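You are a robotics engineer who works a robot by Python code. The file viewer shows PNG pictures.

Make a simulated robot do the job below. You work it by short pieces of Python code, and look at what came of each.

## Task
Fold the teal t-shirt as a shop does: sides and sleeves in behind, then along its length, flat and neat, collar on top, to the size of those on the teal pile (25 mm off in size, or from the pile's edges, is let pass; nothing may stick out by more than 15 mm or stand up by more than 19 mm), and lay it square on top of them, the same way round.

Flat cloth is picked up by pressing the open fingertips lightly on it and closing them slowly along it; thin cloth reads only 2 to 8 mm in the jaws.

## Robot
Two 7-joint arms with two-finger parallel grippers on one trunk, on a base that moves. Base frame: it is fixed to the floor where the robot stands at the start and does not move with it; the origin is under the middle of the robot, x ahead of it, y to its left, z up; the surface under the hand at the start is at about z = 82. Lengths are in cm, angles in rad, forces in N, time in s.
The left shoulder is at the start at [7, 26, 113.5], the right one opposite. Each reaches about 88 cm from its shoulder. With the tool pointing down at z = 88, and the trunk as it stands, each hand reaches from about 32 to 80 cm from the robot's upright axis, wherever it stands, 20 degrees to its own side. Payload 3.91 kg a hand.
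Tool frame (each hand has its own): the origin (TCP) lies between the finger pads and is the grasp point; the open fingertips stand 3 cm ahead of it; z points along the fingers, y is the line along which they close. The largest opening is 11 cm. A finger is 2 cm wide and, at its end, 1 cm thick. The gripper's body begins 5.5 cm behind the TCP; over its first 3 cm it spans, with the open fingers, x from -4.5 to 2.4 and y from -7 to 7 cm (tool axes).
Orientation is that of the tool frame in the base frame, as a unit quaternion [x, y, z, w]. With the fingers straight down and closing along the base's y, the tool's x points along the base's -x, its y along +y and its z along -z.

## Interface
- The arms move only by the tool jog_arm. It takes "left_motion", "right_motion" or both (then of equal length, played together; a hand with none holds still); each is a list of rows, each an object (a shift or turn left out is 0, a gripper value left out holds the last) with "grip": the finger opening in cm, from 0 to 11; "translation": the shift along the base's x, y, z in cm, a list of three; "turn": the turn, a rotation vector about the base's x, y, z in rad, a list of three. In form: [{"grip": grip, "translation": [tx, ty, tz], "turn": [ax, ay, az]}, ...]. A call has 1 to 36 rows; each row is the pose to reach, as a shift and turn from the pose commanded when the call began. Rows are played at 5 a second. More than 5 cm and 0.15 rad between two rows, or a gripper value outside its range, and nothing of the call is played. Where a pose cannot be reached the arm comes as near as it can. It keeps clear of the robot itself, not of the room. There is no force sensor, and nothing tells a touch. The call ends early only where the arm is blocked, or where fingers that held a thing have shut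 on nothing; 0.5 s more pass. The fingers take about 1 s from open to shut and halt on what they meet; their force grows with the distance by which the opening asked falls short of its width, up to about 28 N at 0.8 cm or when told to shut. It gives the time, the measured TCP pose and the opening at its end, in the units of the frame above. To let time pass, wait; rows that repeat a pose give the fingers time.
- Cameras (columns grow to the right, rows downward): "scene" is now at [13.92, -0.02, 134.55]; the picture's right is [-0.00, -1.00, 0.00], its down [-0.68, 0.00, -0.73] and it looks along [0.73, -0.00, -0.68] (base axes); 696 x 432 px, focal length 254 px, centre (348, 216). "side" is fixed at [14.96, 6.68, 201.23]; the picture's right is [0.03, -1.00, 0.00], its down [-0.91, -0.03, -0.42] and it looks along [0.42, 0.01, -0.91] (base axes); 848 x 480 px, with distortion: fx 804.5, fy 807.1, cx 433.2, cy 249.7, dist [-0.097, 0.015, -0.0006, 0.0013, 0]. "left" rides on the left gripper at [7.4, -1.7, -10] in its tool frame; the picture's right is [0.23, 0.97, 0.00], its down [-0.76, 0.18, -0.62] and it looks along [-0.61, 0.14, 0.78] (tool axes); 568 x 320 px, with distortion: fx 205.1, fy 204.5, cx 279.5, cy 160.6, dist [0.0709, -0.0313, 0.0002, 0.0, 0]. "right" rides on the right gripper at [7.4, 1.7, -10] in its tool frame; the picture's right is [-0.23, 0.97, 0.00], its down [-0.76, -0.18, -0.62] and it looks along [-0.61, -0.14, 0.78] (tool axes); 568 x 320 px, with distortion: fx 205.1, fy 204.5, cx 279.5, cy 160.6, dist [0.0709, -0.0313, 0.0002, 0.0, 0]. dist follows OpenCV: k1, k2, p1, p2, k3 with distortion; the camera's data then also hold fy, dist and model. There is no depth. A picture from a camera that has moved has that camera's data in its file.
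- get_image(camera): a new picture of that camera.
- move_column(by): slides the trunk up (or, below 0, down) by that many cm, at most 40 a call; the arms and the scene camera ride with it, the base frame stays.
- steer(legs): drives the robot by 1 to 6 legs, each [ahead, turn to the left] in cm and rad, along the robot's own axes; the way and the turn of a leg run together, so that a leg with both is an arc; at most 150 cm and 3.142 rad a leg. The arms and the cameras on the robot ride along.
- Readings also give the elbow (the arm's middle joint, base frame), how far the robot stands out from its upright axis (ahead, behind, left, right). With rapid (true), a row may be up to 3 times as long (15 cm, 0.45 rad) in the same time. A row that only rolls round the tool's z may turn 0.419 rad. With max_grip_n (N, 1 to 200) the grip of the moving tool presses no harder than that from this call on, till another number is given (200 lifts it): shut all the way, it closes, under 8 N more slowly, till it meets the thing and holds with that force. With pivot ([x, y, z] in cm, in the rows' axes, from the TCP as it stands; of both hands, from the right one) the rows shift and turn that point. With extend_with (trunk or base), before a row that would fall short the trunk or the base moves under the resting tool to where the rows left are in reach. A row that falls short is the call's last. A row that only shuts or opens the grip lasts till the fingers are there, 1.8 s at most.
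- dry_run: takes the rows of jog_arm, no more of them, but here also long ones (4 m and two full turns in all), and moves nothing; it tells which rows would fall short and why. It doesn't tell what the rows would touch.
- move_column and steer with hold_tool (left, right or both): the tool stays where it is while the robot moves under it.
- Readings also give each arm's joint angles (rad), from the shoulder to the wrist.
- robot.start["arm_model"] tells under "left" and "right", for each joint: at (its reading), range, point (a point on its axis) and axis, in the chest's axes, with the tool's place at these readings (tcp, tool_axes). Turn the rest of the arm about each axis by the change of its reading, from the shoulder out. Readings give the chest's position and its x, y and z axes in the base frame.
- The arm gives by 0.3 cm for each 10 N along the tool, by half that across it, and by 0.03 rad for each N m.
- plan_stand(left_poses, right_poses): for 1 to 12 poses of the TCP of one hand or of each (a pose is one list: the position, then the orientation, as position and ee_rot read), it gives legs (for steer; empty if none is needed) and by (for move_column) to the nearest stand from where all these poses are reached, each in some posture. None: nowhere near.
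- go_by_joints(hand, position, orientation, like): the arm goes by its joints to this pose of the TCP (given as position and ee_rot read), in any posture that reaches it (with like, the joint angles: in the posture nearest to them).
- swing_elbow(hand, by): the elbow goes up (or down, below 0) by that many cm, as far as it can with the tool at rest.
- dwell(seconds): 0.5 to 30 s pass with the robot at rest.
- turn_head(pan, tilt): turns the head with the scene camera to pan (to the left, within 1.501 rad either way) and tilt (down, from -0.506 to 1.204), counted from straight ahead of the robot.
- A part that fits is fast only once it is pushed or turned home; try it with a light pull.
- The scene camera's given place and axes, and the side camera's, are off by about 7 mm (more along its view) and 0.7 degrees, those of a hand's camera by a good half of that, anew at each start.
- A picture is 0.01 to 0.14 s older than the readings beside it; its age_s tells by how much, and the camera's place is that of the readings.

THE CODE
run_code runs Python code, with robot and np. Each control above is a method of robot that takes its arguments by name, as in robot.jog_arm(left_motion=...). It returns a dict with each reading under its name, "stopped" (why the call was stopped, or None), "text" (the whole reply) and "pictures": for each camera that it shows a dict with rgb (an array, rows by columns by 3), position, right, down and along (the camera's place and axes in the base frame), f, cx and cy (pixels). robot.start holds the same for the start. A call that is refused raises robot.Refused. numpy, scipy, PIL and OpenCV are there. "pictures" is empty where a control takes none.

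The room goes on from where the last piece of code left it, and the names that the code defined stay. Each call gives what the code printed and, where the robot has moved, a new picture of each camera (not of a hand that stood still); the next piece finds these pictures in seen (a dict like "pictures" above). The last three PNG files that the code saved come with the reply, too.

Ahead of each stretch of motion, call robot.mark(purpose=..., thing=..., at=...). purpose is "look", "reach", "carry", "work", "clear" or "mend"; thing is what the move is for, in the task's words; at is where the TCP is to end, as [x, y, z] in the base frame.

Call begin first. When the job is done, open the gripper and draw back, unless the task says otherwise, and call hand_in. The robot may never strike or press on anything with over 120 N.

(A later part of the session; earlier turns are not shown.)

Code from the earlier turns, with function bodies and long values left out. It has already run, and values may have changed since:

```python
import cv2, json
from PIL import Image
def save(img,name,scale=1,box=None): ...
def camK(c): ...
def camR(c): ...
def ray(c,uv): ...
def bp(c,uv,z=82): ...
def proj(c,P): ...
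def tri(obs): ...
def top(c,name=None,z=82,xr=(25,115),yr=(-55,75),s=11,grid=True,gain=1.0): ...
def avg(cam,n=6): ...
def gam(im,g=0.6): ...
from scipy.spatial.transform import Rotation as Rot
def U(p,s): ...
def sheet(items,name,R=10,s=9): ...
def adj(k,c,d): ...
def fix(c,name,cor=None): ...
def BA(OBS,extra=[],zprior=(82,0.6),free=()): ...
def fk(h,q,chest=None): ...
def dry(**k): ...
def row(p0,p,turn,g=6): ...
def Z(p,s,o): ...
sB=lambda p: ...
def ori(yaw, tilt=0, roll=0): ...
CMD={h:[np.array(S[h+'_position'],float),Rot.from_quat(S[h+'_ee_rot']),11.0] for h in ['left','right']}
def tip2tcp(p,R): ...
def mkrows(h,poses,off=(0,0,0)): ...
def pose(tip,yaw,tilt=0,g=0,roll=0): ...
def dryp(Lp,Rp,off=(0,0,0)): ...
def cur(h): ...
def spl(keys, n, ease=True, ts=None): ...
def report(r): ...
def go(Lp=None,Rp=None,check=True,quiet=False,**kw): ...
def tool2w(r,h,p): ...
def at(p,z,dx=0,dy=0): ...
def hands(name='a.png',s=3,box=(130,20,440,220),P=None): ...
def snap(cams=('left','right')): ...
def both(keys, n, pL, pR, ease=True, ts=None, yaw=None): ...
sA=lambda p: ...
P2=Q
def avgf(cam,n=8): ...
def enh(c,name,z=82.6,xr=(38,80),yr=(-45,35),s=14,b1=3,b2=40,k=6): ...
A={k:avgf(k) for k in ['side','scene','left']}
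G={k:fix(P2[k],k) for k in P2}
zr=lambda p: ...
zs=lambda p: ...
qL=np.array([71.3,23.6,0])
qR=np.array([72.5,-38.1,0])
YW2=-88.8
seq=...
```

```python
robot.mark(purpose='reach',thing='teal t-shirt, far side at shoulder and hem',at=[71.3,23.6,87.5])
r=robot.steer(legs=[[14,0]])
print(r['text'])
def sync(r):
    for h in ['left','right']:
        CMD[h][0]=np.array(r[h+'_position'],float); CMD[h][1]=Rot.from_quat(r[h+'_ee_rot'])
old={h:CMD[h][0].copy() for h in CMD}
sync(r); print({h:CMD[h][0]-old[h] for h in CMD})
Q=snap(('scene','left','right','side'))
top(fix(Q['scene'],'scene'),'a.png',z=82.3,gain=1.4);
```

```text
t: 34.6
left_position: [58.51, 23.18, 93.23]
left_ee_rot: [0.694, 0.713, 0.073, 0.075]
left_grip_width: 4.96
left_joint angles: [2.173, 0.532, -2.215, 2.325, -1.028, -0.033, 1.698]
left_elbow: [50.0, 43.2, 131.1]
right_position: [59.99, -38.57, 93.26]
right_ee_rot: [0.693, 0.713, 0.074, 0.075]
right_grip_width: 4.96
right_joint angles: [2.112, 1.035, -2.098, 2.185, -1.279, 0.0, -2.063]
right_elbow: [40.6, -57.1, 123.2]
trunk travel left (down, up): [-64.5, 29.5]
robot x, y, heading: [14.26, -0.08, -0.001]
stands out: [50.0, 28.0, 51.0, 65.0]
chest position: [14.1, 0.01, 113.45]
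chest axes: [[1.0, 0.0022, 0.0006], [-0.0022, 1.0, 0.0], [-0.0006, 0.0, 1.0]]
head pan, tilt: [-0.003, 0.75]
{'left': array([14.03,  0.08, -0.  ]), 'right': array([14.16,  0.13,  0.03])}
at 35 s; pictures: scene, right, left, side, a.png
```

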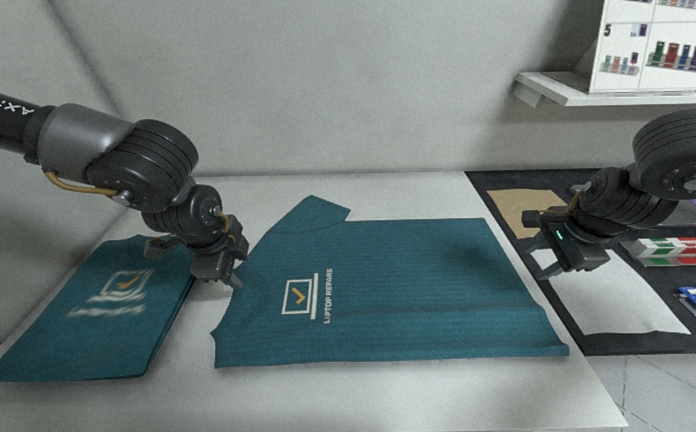

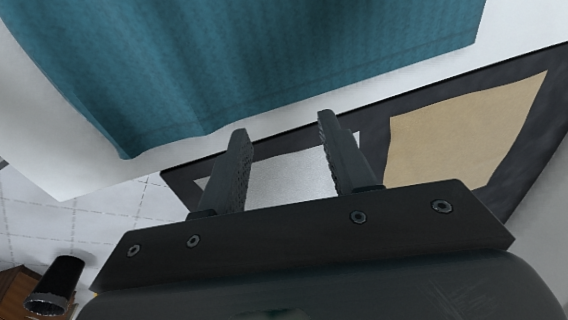

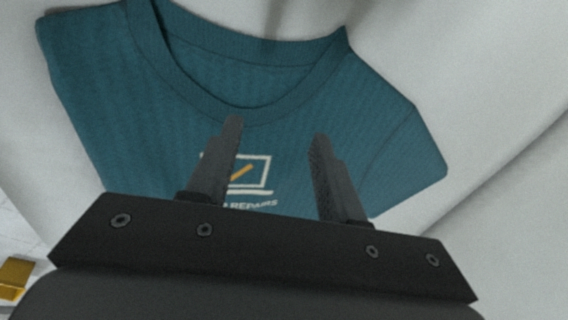

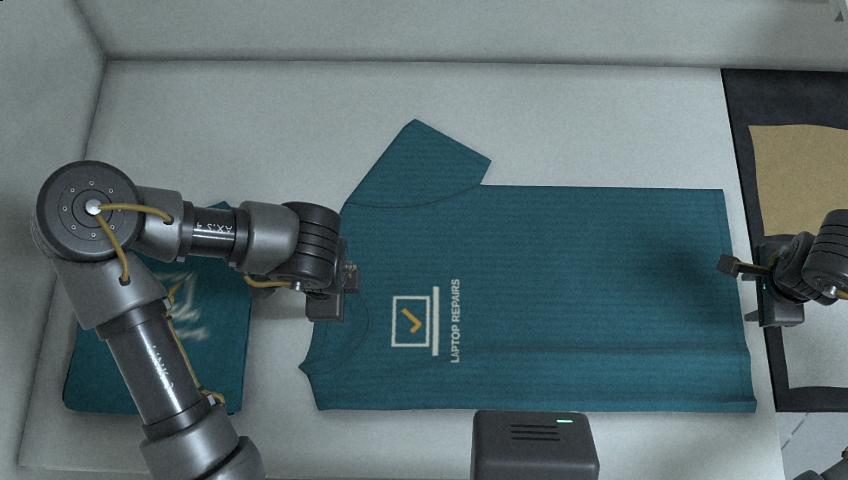

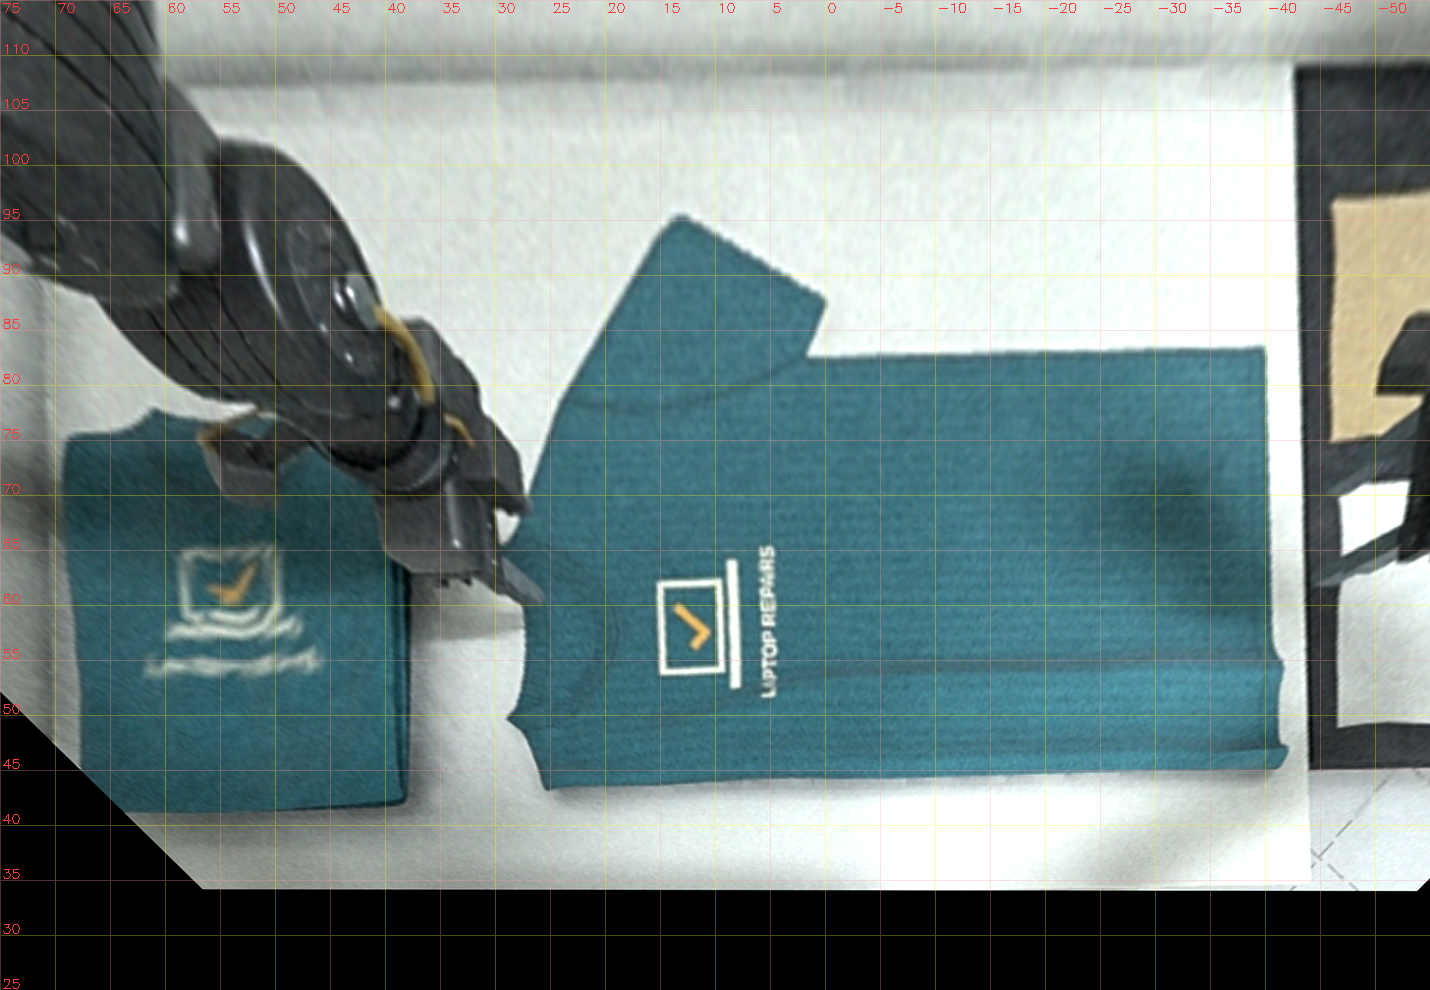

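```python
P3=Q
A3={k:avgf(k,6) for k in ['right','scene']}
save(gam(A3['right']['rgb']),'a.png',6,(40,30,300,180)); save(gam(A3['scene']['rgb']),'b.png',10,(470,280,590,370))
```

```text
at 35 s; pictures: a.png, b.png
```

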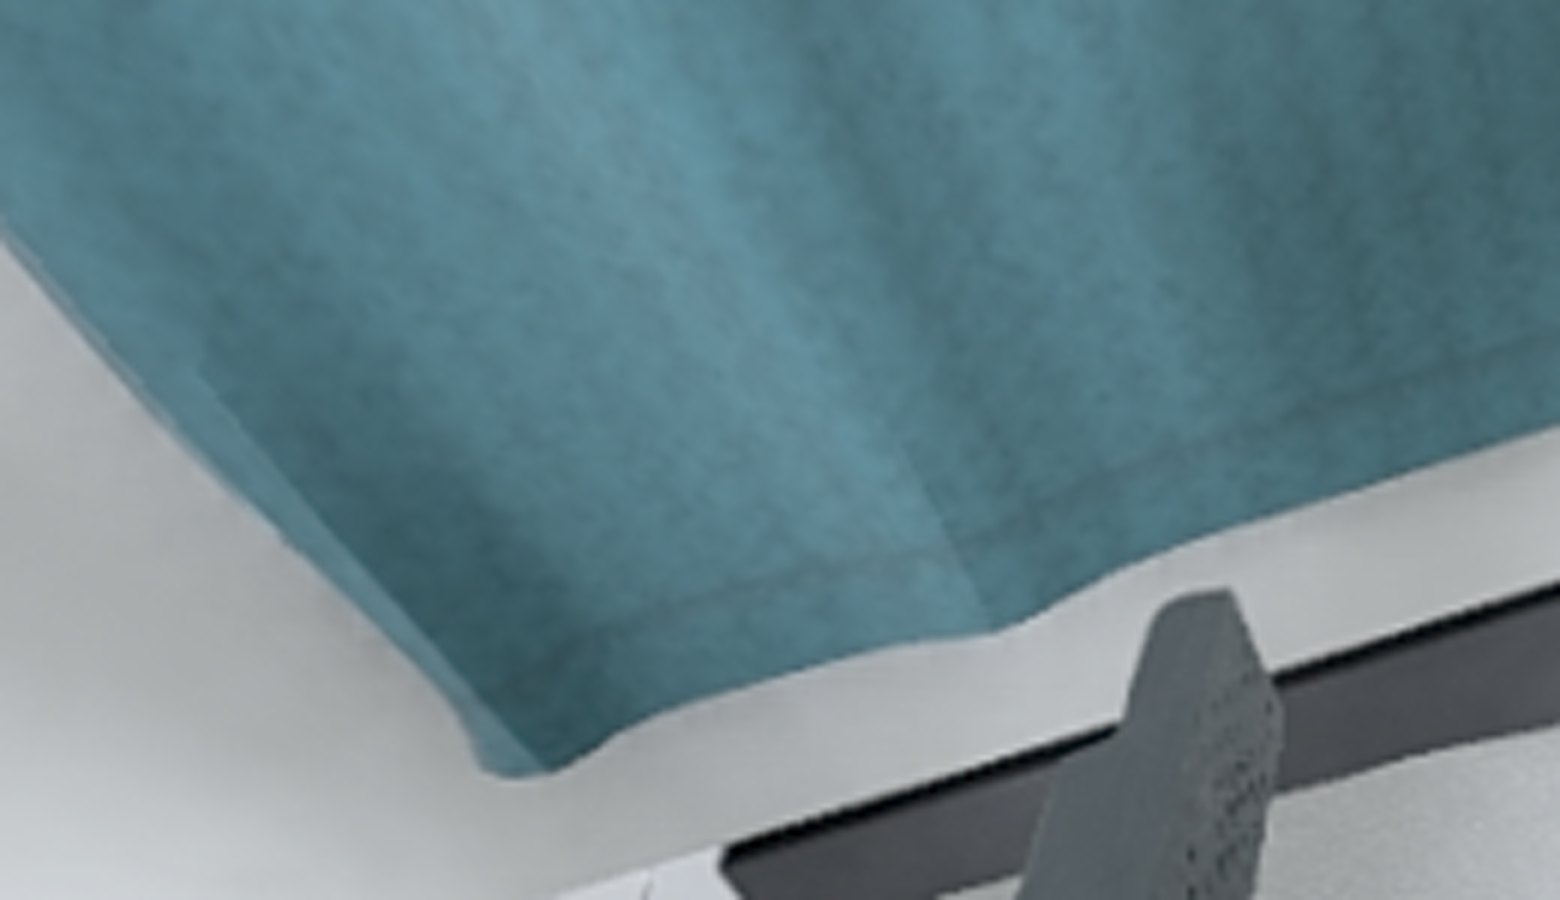

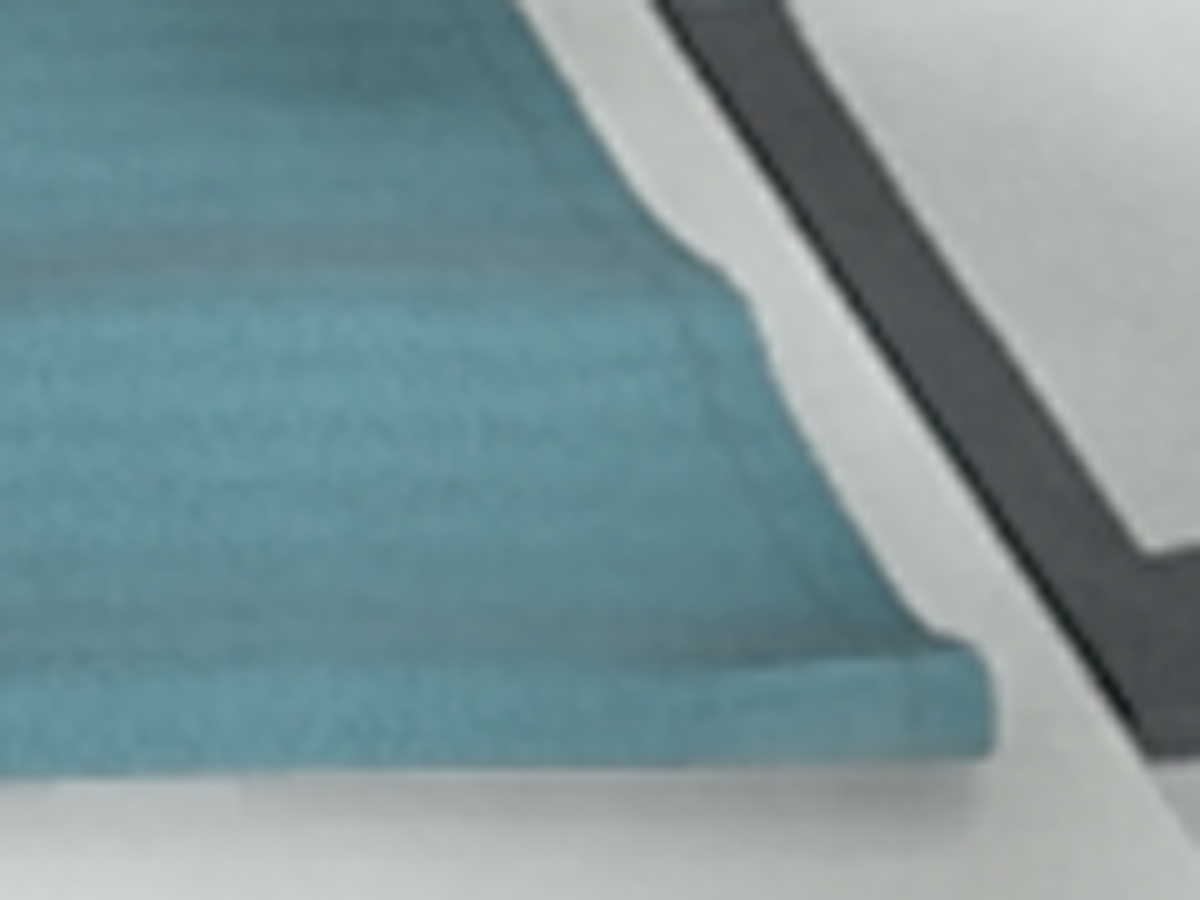

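```python
YW2=-88.8
Lp=spl([cur('left'),pose(at(qL,86.5,-1.5),YW2,1,5),pose(at(qL,83.0),YW2,0,5)],11,ts=[0,.72,1])+[pose(at(qL,z),YW2,0,5) for z in (82.5,82.2,82.08)]
Rp=spl([cur('right'),pose(at(qR,86.5,-1.5),YW2,1,5),pose(at(qR,83.0),YW2,0,5)],11,ts=[0,.72,1])+[pose(at(qR,z),YW2,0,5) for z in (82.5,82.2,82.08)]
robot.mark(purpose='reach',thing='teal t-shirt, far side at shoulder and hem',at=[float(v) for v in Lp[-1][0]])
r=go(Lp,Rp)
Q=snap(('left','right'))
ims=[top(fix(Q['left'],'left'),None,z=82.3,xr=(54,84),yr=(10,35),s=25,gain=1.6),top(fix(Q['right'],'right'),None,z=82.3,xr=(57,87),yr=(-50,-25),s=25,gain=1.6)]
Image.fromarray(np.hstack(ims)).save('a.png')
```

```text
t 37.8 stopped None
left tcp [71.34 23.61 85.24] tip [71.34 23.61 82.24] err [0.04 0.01 0.16] rot [ 0.    0.   -0.31] g 4.96 q [1.854, 0.412, -2.182, 1.573, -1.075, 0.258, 1.159] elbow [55.8, 39.0, 121.6]
right tcp [ 72.57 -38.08  85.26] tip [ 72.58 -38.08  82.26] err [0.07 0.02 0.18] rot [ 0.   -0.16  0.1 ] g 4.96 q [1.817, 0.672, -2.142, 1.421, -1.185, 0.25, -2.421] elbow [51.9, -47.4, 119.4]
base [14.26, -0.08, -0.001] chest [14.09, 0.03, 113.37] out [64.0, 28.0, 47.0, 56.0]
at 38 s; pictures: scene, right, left, side, a.png
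```

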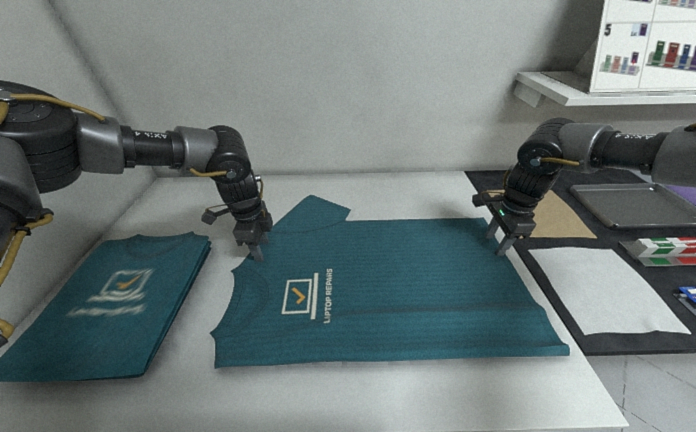

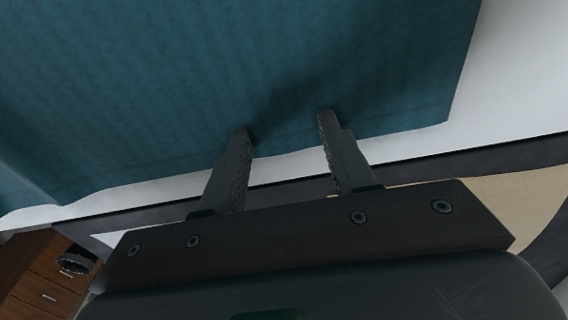

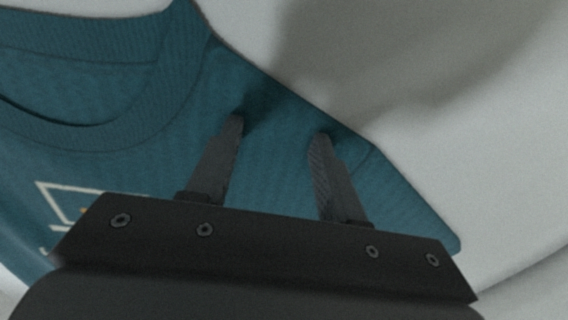

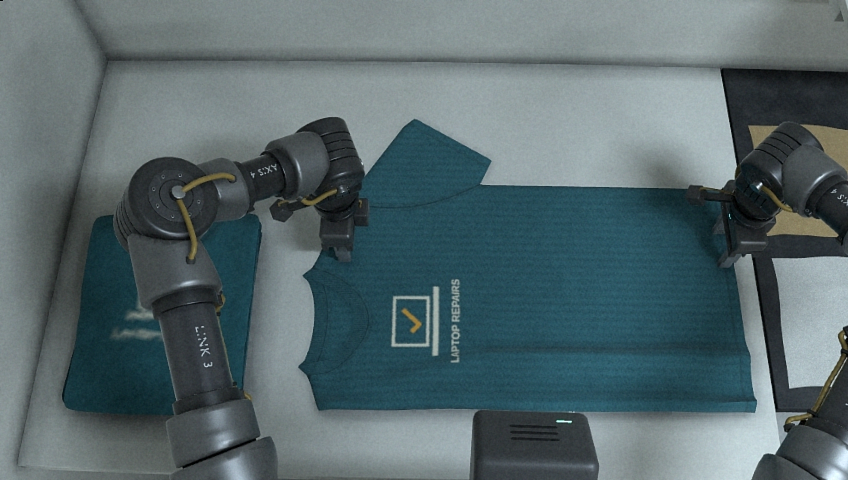

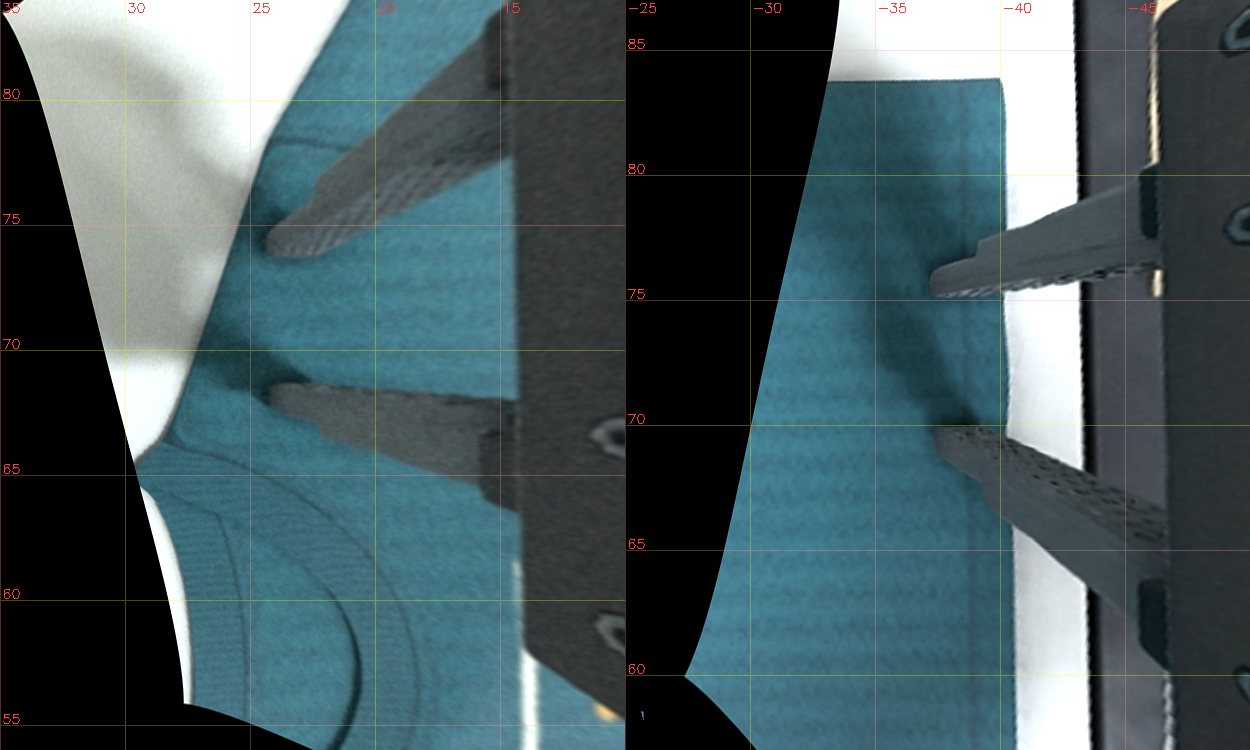

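```python
gs=[4.6,4.25,3.9,3.55,3.2,2.85,2.5,2.15,1.8,1.45,0.9,0,0]
dx=lambda g:-(5-max(g,0.5))/2
Lp=[pose(at(qL,82.06,dx(g)),YW2,0,g) for g in gs]; Rp=[pose(at(qR,82.06,dx(g)),YW2,0,g) for g in gs]
robot.mark(purpose='work',thing='teal t-shirt, pinch the far fold line',at=[float(v) for v in Lp[-1][0]])
r=go(Lp,Rp)
hands(P=snap())
```

```text
t 40.7 stopped None
left tcp [69.15 23.54 85.25] tip [69.15 23.53 82.25] err [ 0.1  -0.06  0.19] rot [-0.24 -0.08  0.1 ] g 0.37 q [1.857, 0.45, -2.162, 1.679, -1.079, 0.208, 1.223] elbow [55.3, 40.3, 121.8]
right tcp [ 70.35 -38.08  85.26] tip [ 70.35 -38.08  82.26] err [0.1  0.02 0.2 ] rot [0.   0.   0.26] g 0.44 q [1.84, 0.721, -2.154, 1.538, -1.175, 0.215, -2.363] elbow [50.8, -48.9, 119.9]
base [14.26, -0.08, -0.001] chest [14.11, 0.03, 113.54] out [62.0, 28.0, 48.0, 57.0]
at 41 s; pictures: scene, right, left, side, a.png
```

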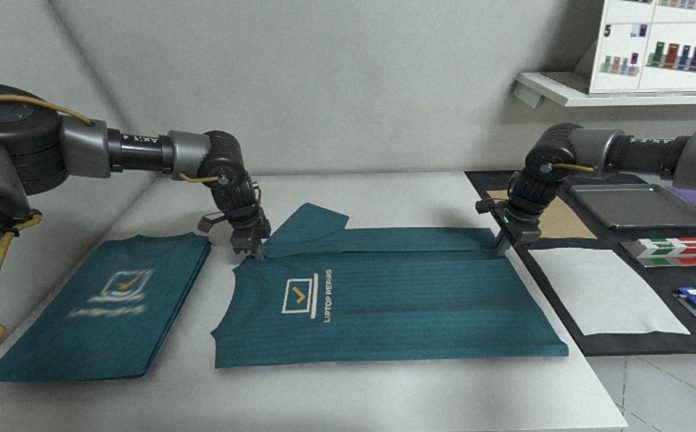

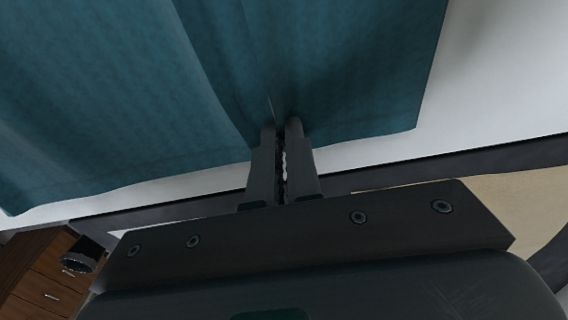

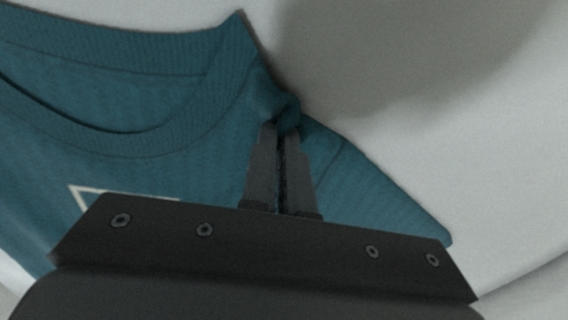

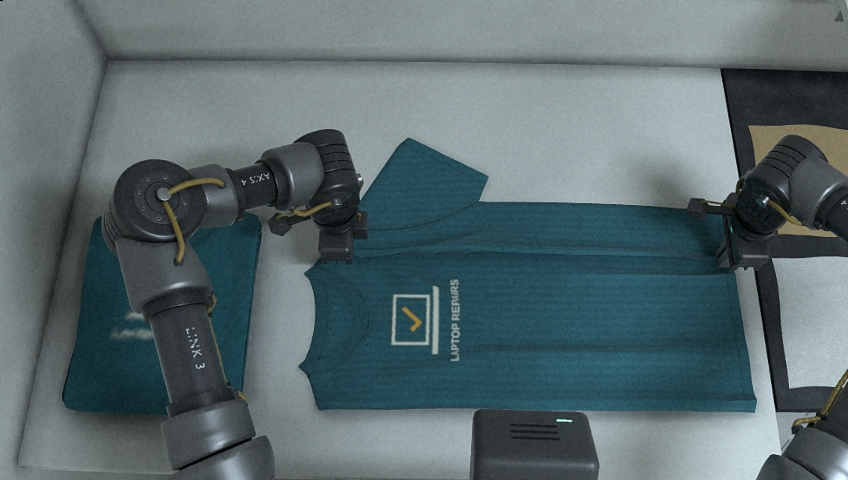

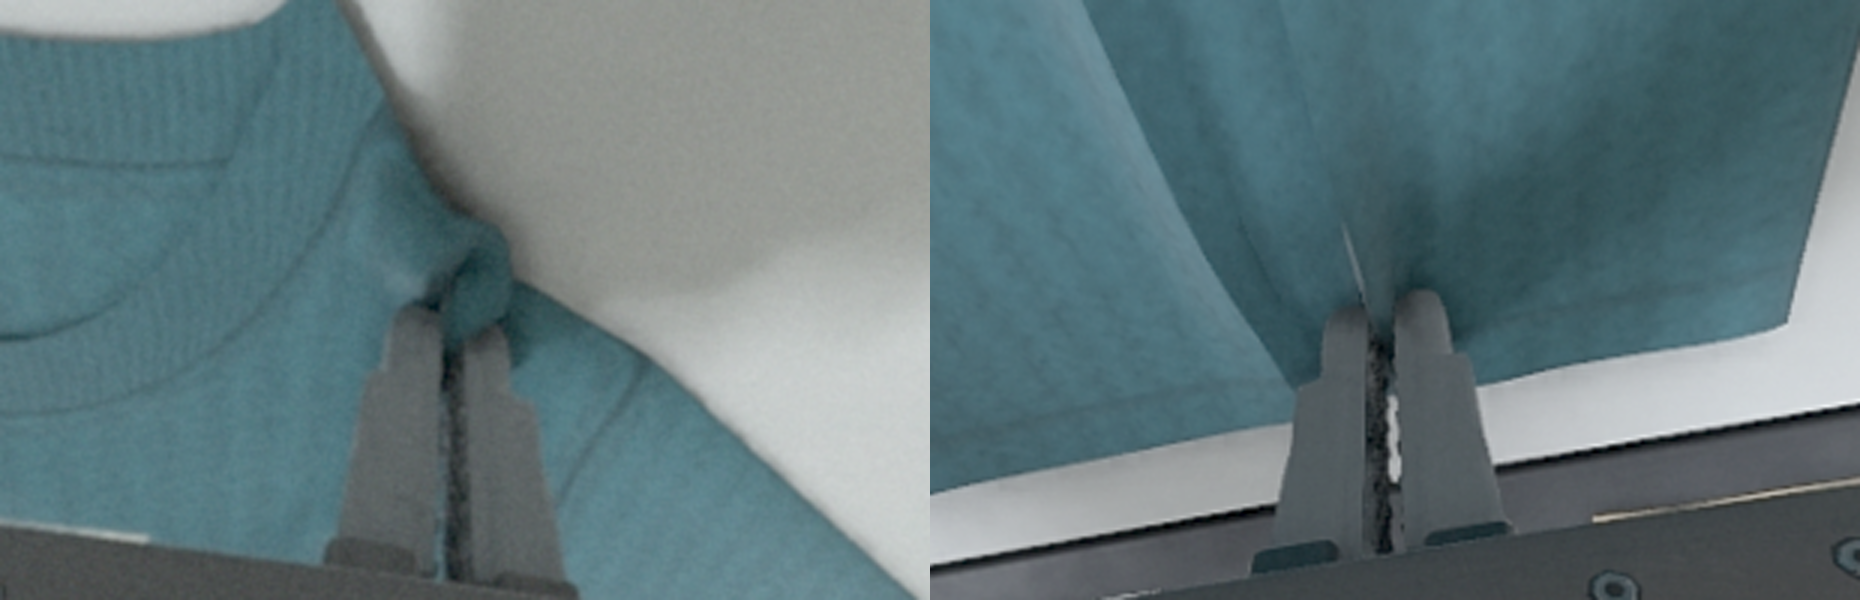

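```python
Lp,Rp=both([(-3.2,85,0,0,0.2),(-10,95,-2,0,0.4)],11,qL,qR,yaw=YW2)
robot.mark(purpose='work',thing='teal t-shirt, fold the far side and sleeve in behind',at=[float(v) for v in Lp[-1][0]])
r=go(Lp,Rp)
Q=snap(('scene','left','right','side'))
save(gam(Q['scene']['rgb']),'a.png',4,(180,160,620,390)); hands('b.png',P=Q,box=(130,0,440,220))
```

```text
t 43.5 stopped None
left tcp [61.4  23.76 98.03] tip [61.31 23.76 95.03] err [-0.   -0.04  0.03] rot [-0.01 -0.22  0.26] g 0.37 q [2.149, 0.559, -2.054, 2.018, -1.225, 0.4, 1.426] elbow [49.9, 43.9, 130.6]
right tcp [ 62.61 -38.28  97.94] tip [ 62.51 -38.27  94.94] err [ 0.01  0.02 -0.06] rot [ 0.23 -0.13  0.25] g 0.44 q [2.236, 0.824, -2.238, 1.885, -1.314, 0.396, -2.208] elbow [44.1, -52.1, 128.9]
base [14.26, -0.08, -0.001] chest [14.15, -0.01, 113.46] out [54.0, 28.0, 51.0, 60.0]
at 44 s; pictures: scene, right, left, side, a.png, b.png
```

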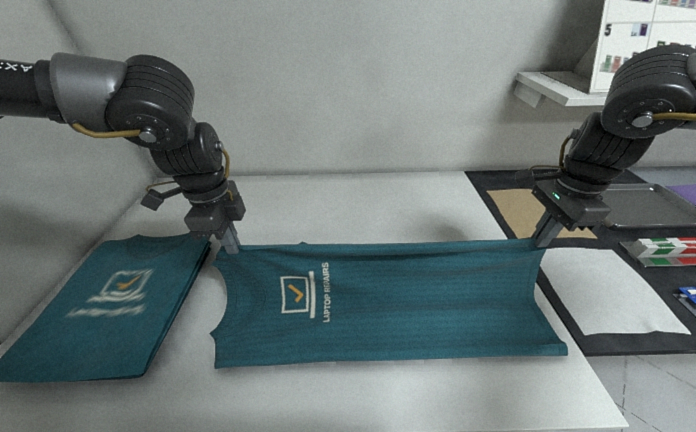

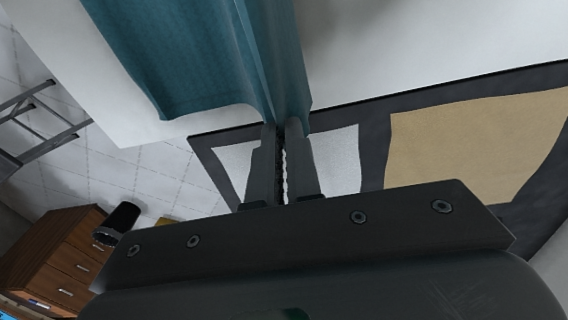

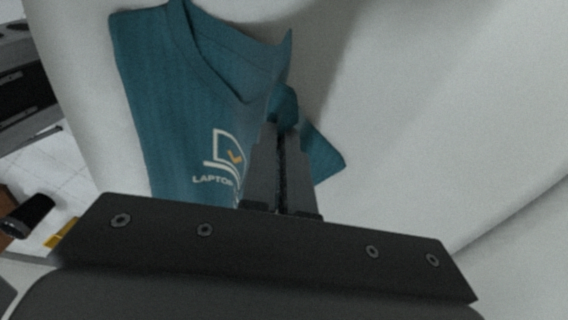

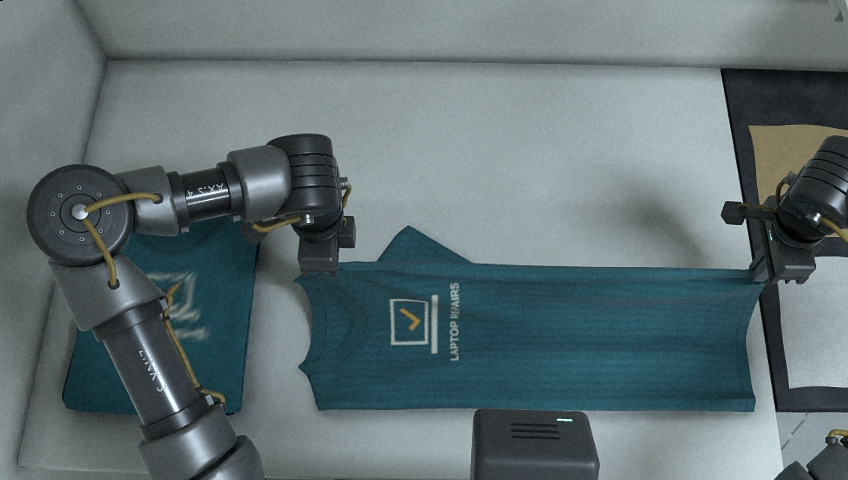

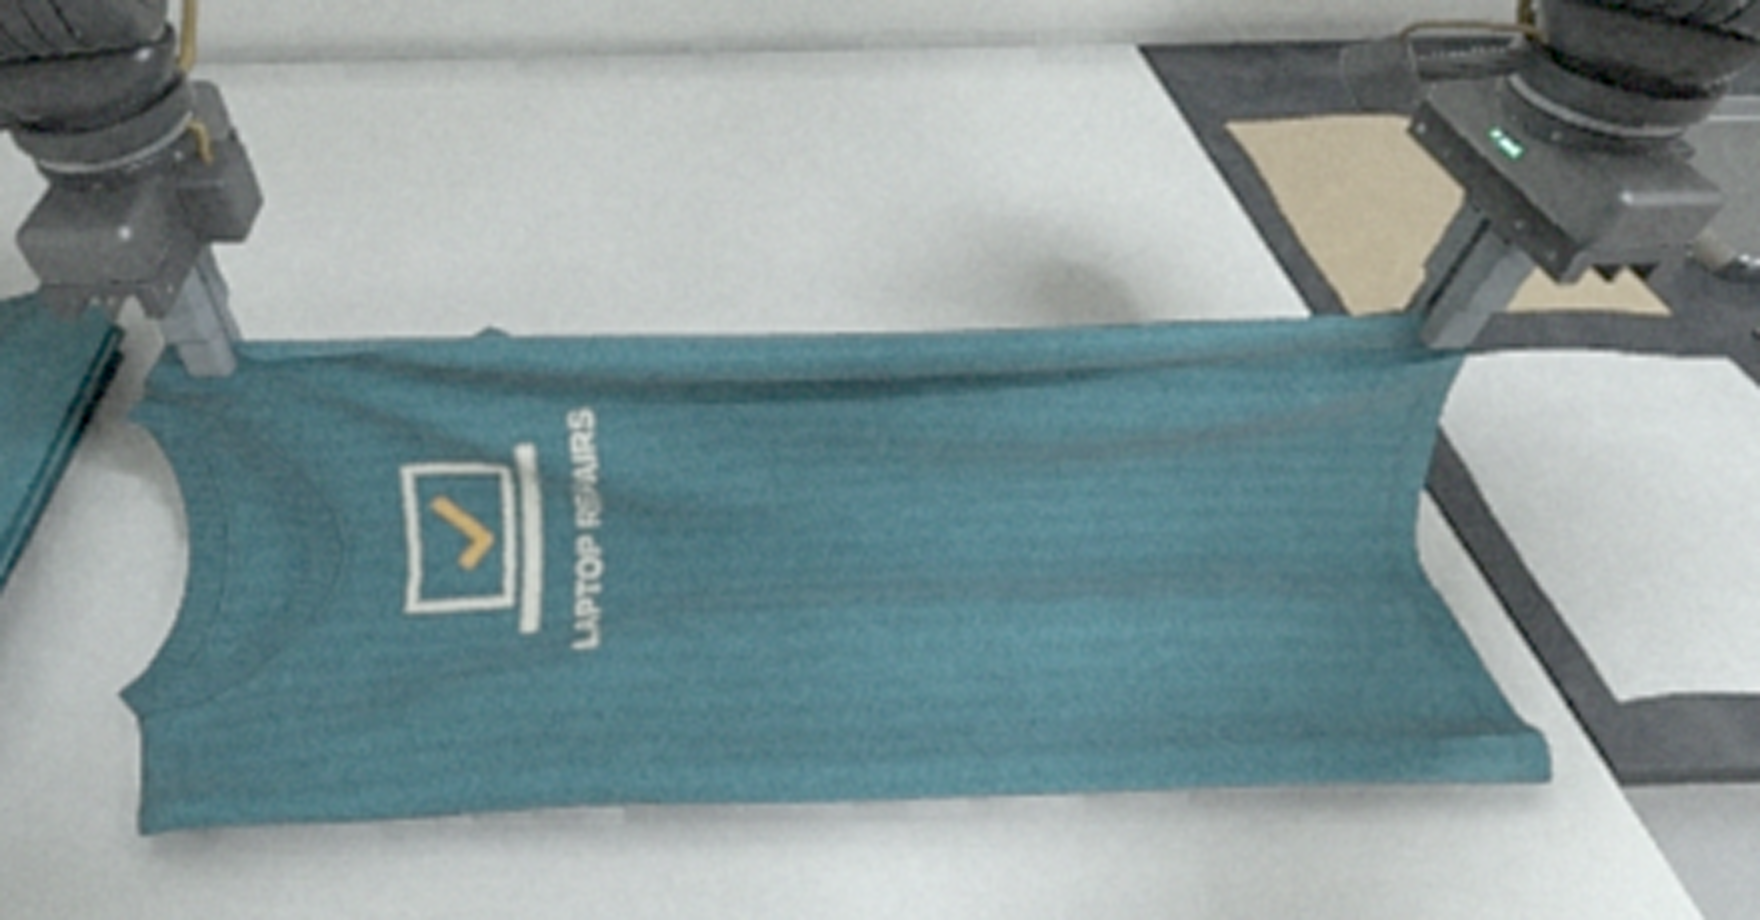

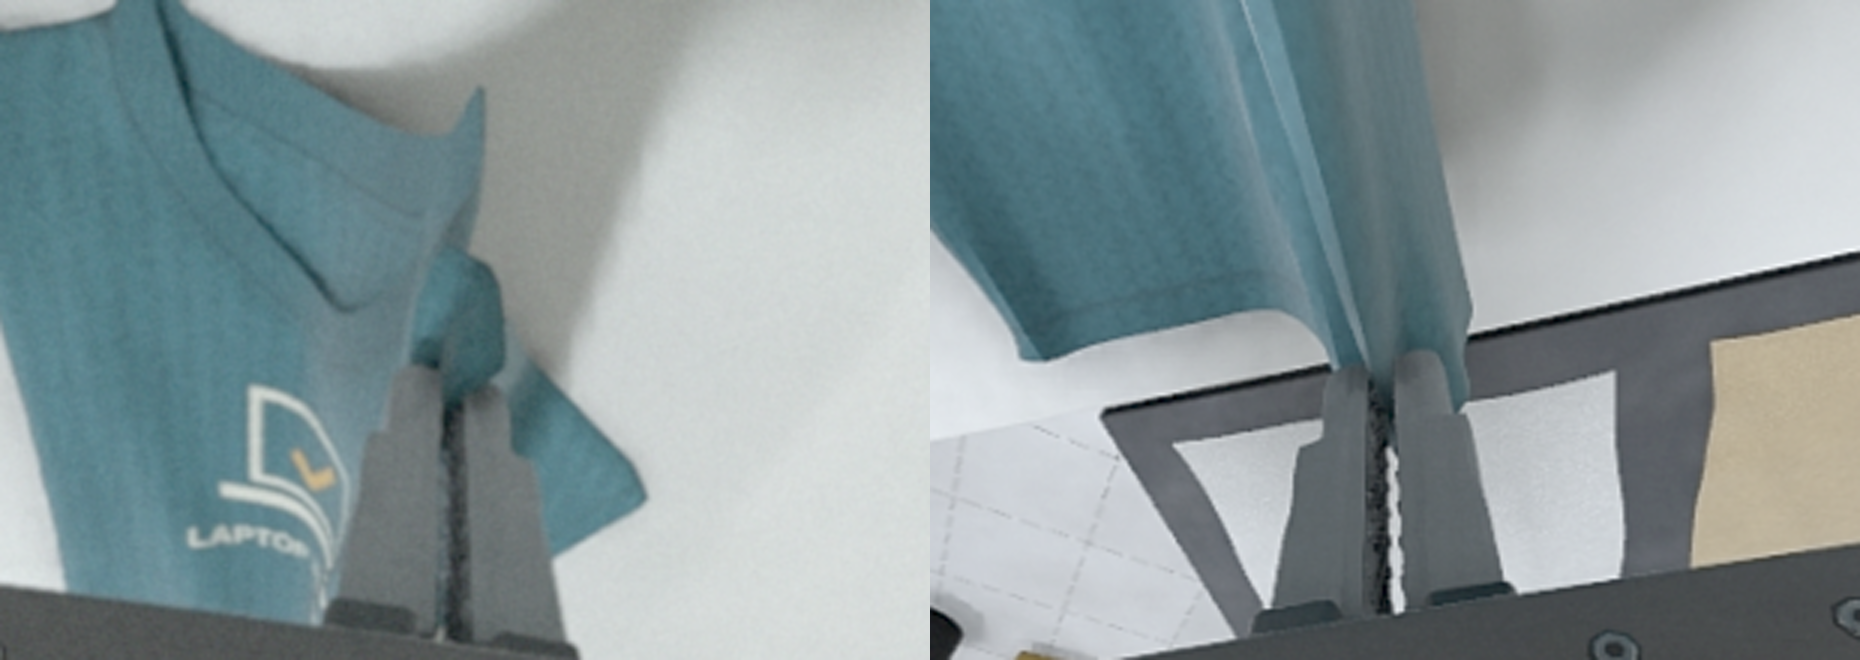

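```python
Lp,Rp=both([(-16,102.3,-6,0,0.7),(-24,106.8,-12,0,0.8)],13,qL,qR,yaw=YW2)
robot.mark(purpose='work',thing='teal t-shirt, fold the far side and sleeve in behind',at=[float(v) for v in Lp[-1][0]])
r=go(Lp,Rp)
Q=snap(('scene','left','right','side'))
save(gam(Q['scene']['rgb']),'a.png',3,(100,130,696,400)); hands('b.png',P=Q,box=(130,0,440,220))
```

```text
t 47.2 stopped None
left tcp [ 47.97  23.98 109.71] tip [ 47.35  23.96 106.77] err [ 0.05 -0.02 -0.02] rot [-0.27 -0.15  0.13] g 0.37 q [2.484, 0.658, -1.922, 2.304, -1.239, 0.887, 1.66] elbow [41.3, 46.9, 137.9]
right tcp [ 49.14 -38.52 109.69] tip [ 48.52 -38.51 106.76] err [ 0.02 -0.02 -0.04] rot [0.2  0.01 0.  ] g 0.44 q [2.742, 0.84, -2.403, 2.169, -1.45, 0.834, -2.157] elbow [33.8, -52.7, 137.3]
base [14.26, -0.08, -0.001] chest [14.18, -0.01, 113.44] out [45.0, 28.0, 54.0, 61.0]
at 48 s; pictures: scene, right, left, side, a.png, b.png
```

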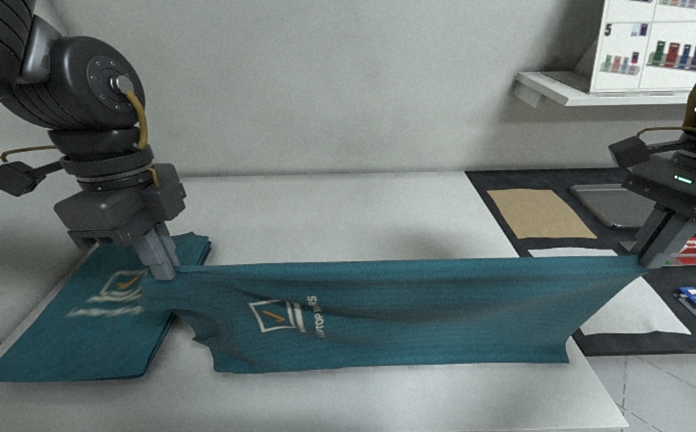

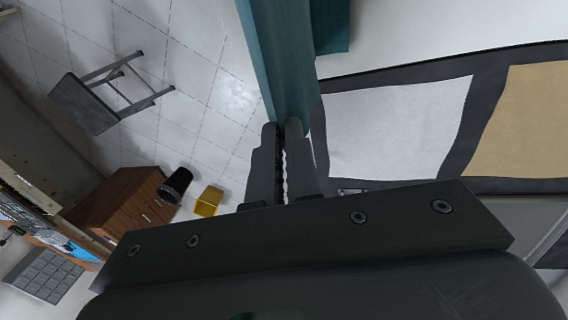

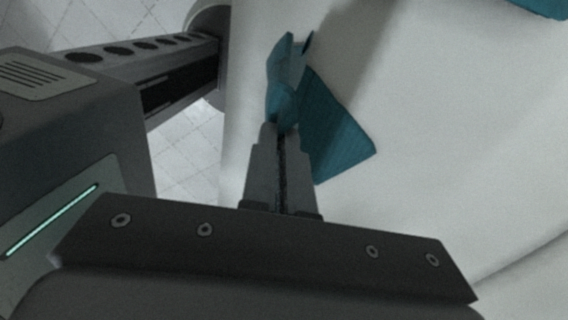

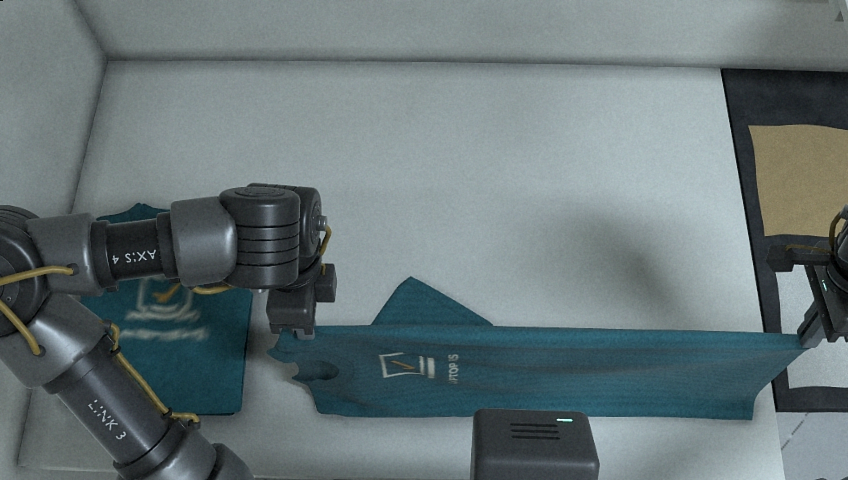

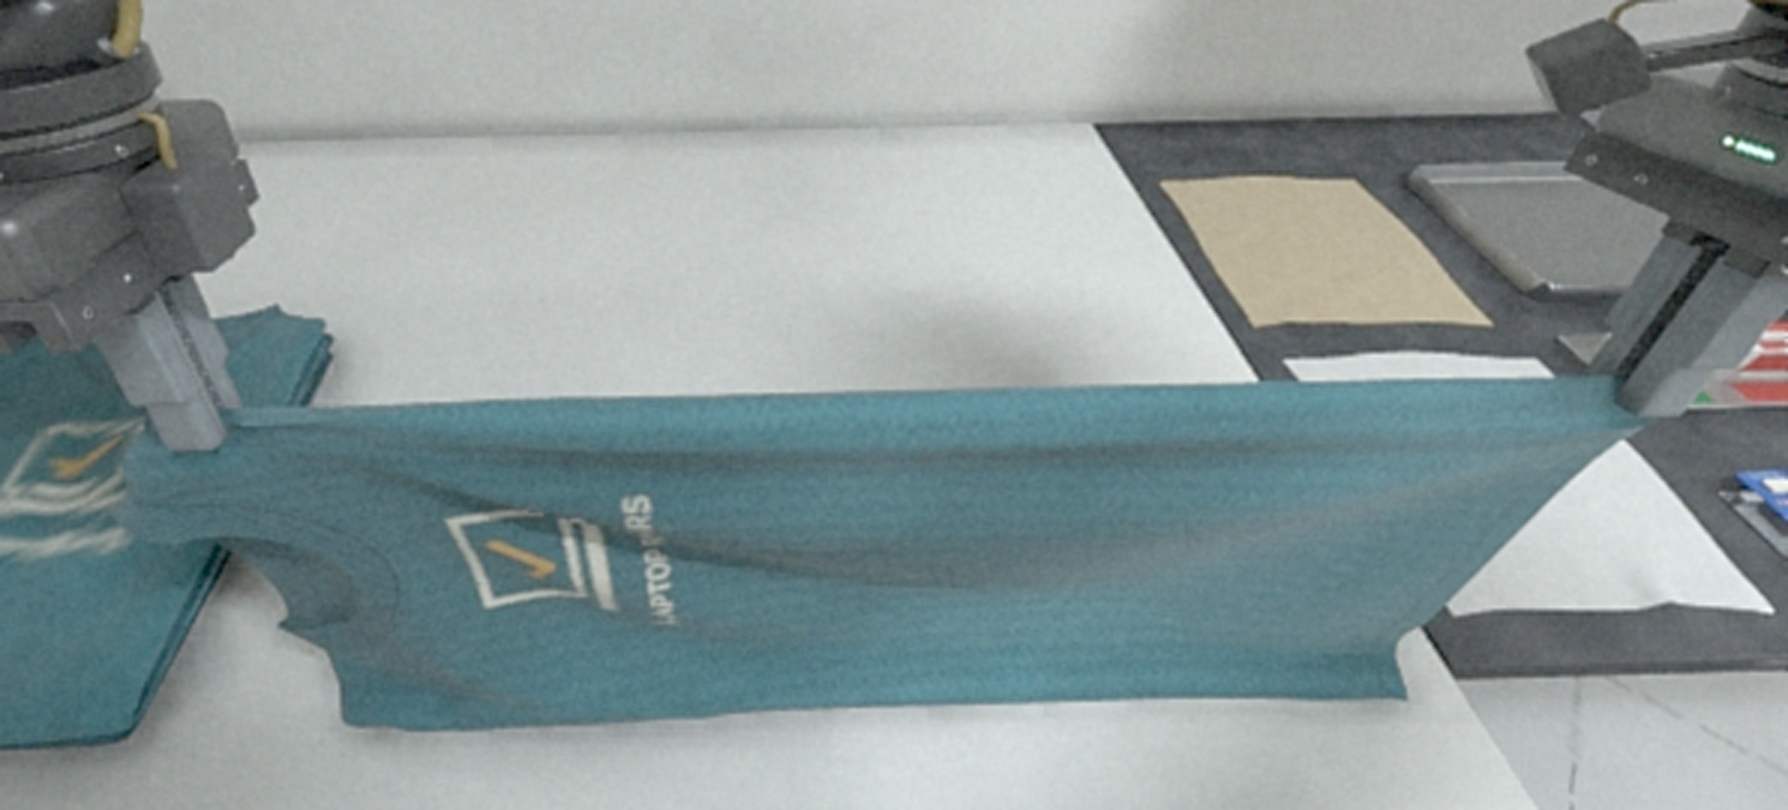

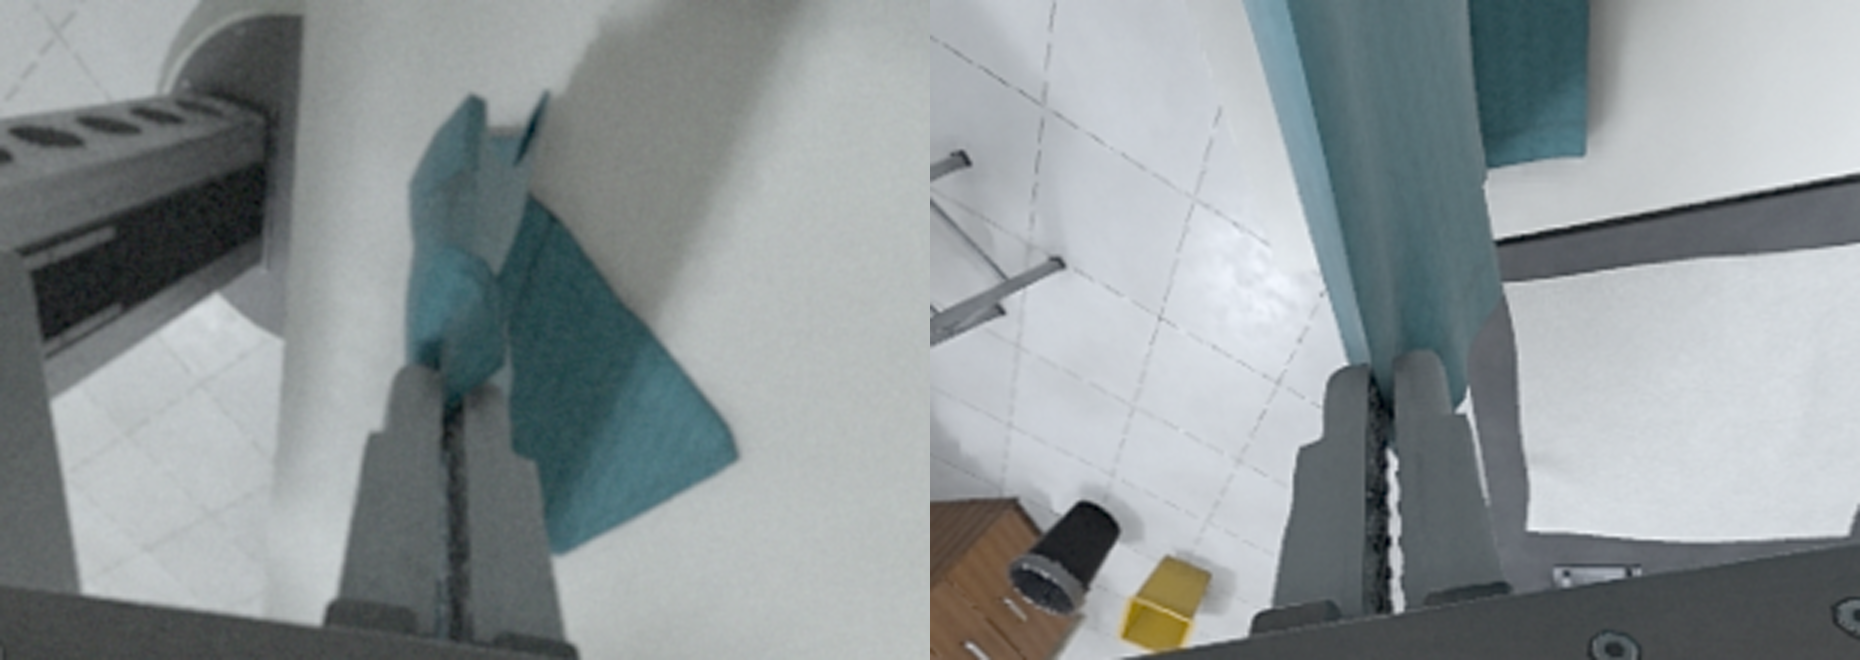

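```python
A4={k:avgf(k,10) for k in ['left','right']}
c=fix(A4['left'],'left')
im=cv2.resize(gam(c['rgb'][20:220,230:400],0.5),None,fx=6,fy=6,interpolation=cv2.INTER_CUBIC)
im2=im.copy()
for P in [(47.5,12.5,84.5),(49.5,12.5,84.5),(52,12.5,82.6),(55,12.5,82.6),(49,0,91.5),(48,23,101)]:
    uv=(proj(c,P)[0]-[230,20]+.5)*6; cv2.circle(im2,(int(uv[0]),int(uv[1])),4,(255,0,0),-1); cv2.putText(im2,str(P),(int(uv[0])+5,int(uv[1])),0,0.5,(255,255,0),1)
Image.fromarray(np.hstack([im,im2[:,:800]])).save('a.png')
print(bp(c,[(376,152)],82.3),bp(fix(Q['side'],'side'),[(411,277)],82.3), bp(fix(Q['right'],'right'),[(349,52)],82.6))
print(bp(fix(Q['scene'],'scene'),[(216,371),(400,366),(568,362)],82.8))
```

```text
[[65.2  12.64 82.3 ]] [[65.31 12.43 82.3 ]] [[ 54.05 -40.33  82.6 ]]
[[ 42.62  24.68  82.8 ]
 [ 43.32  -8.95  82.8 ]
 [ 43.86 -39.86  82.8 ]]
at 48 s; pictures: a.png
```

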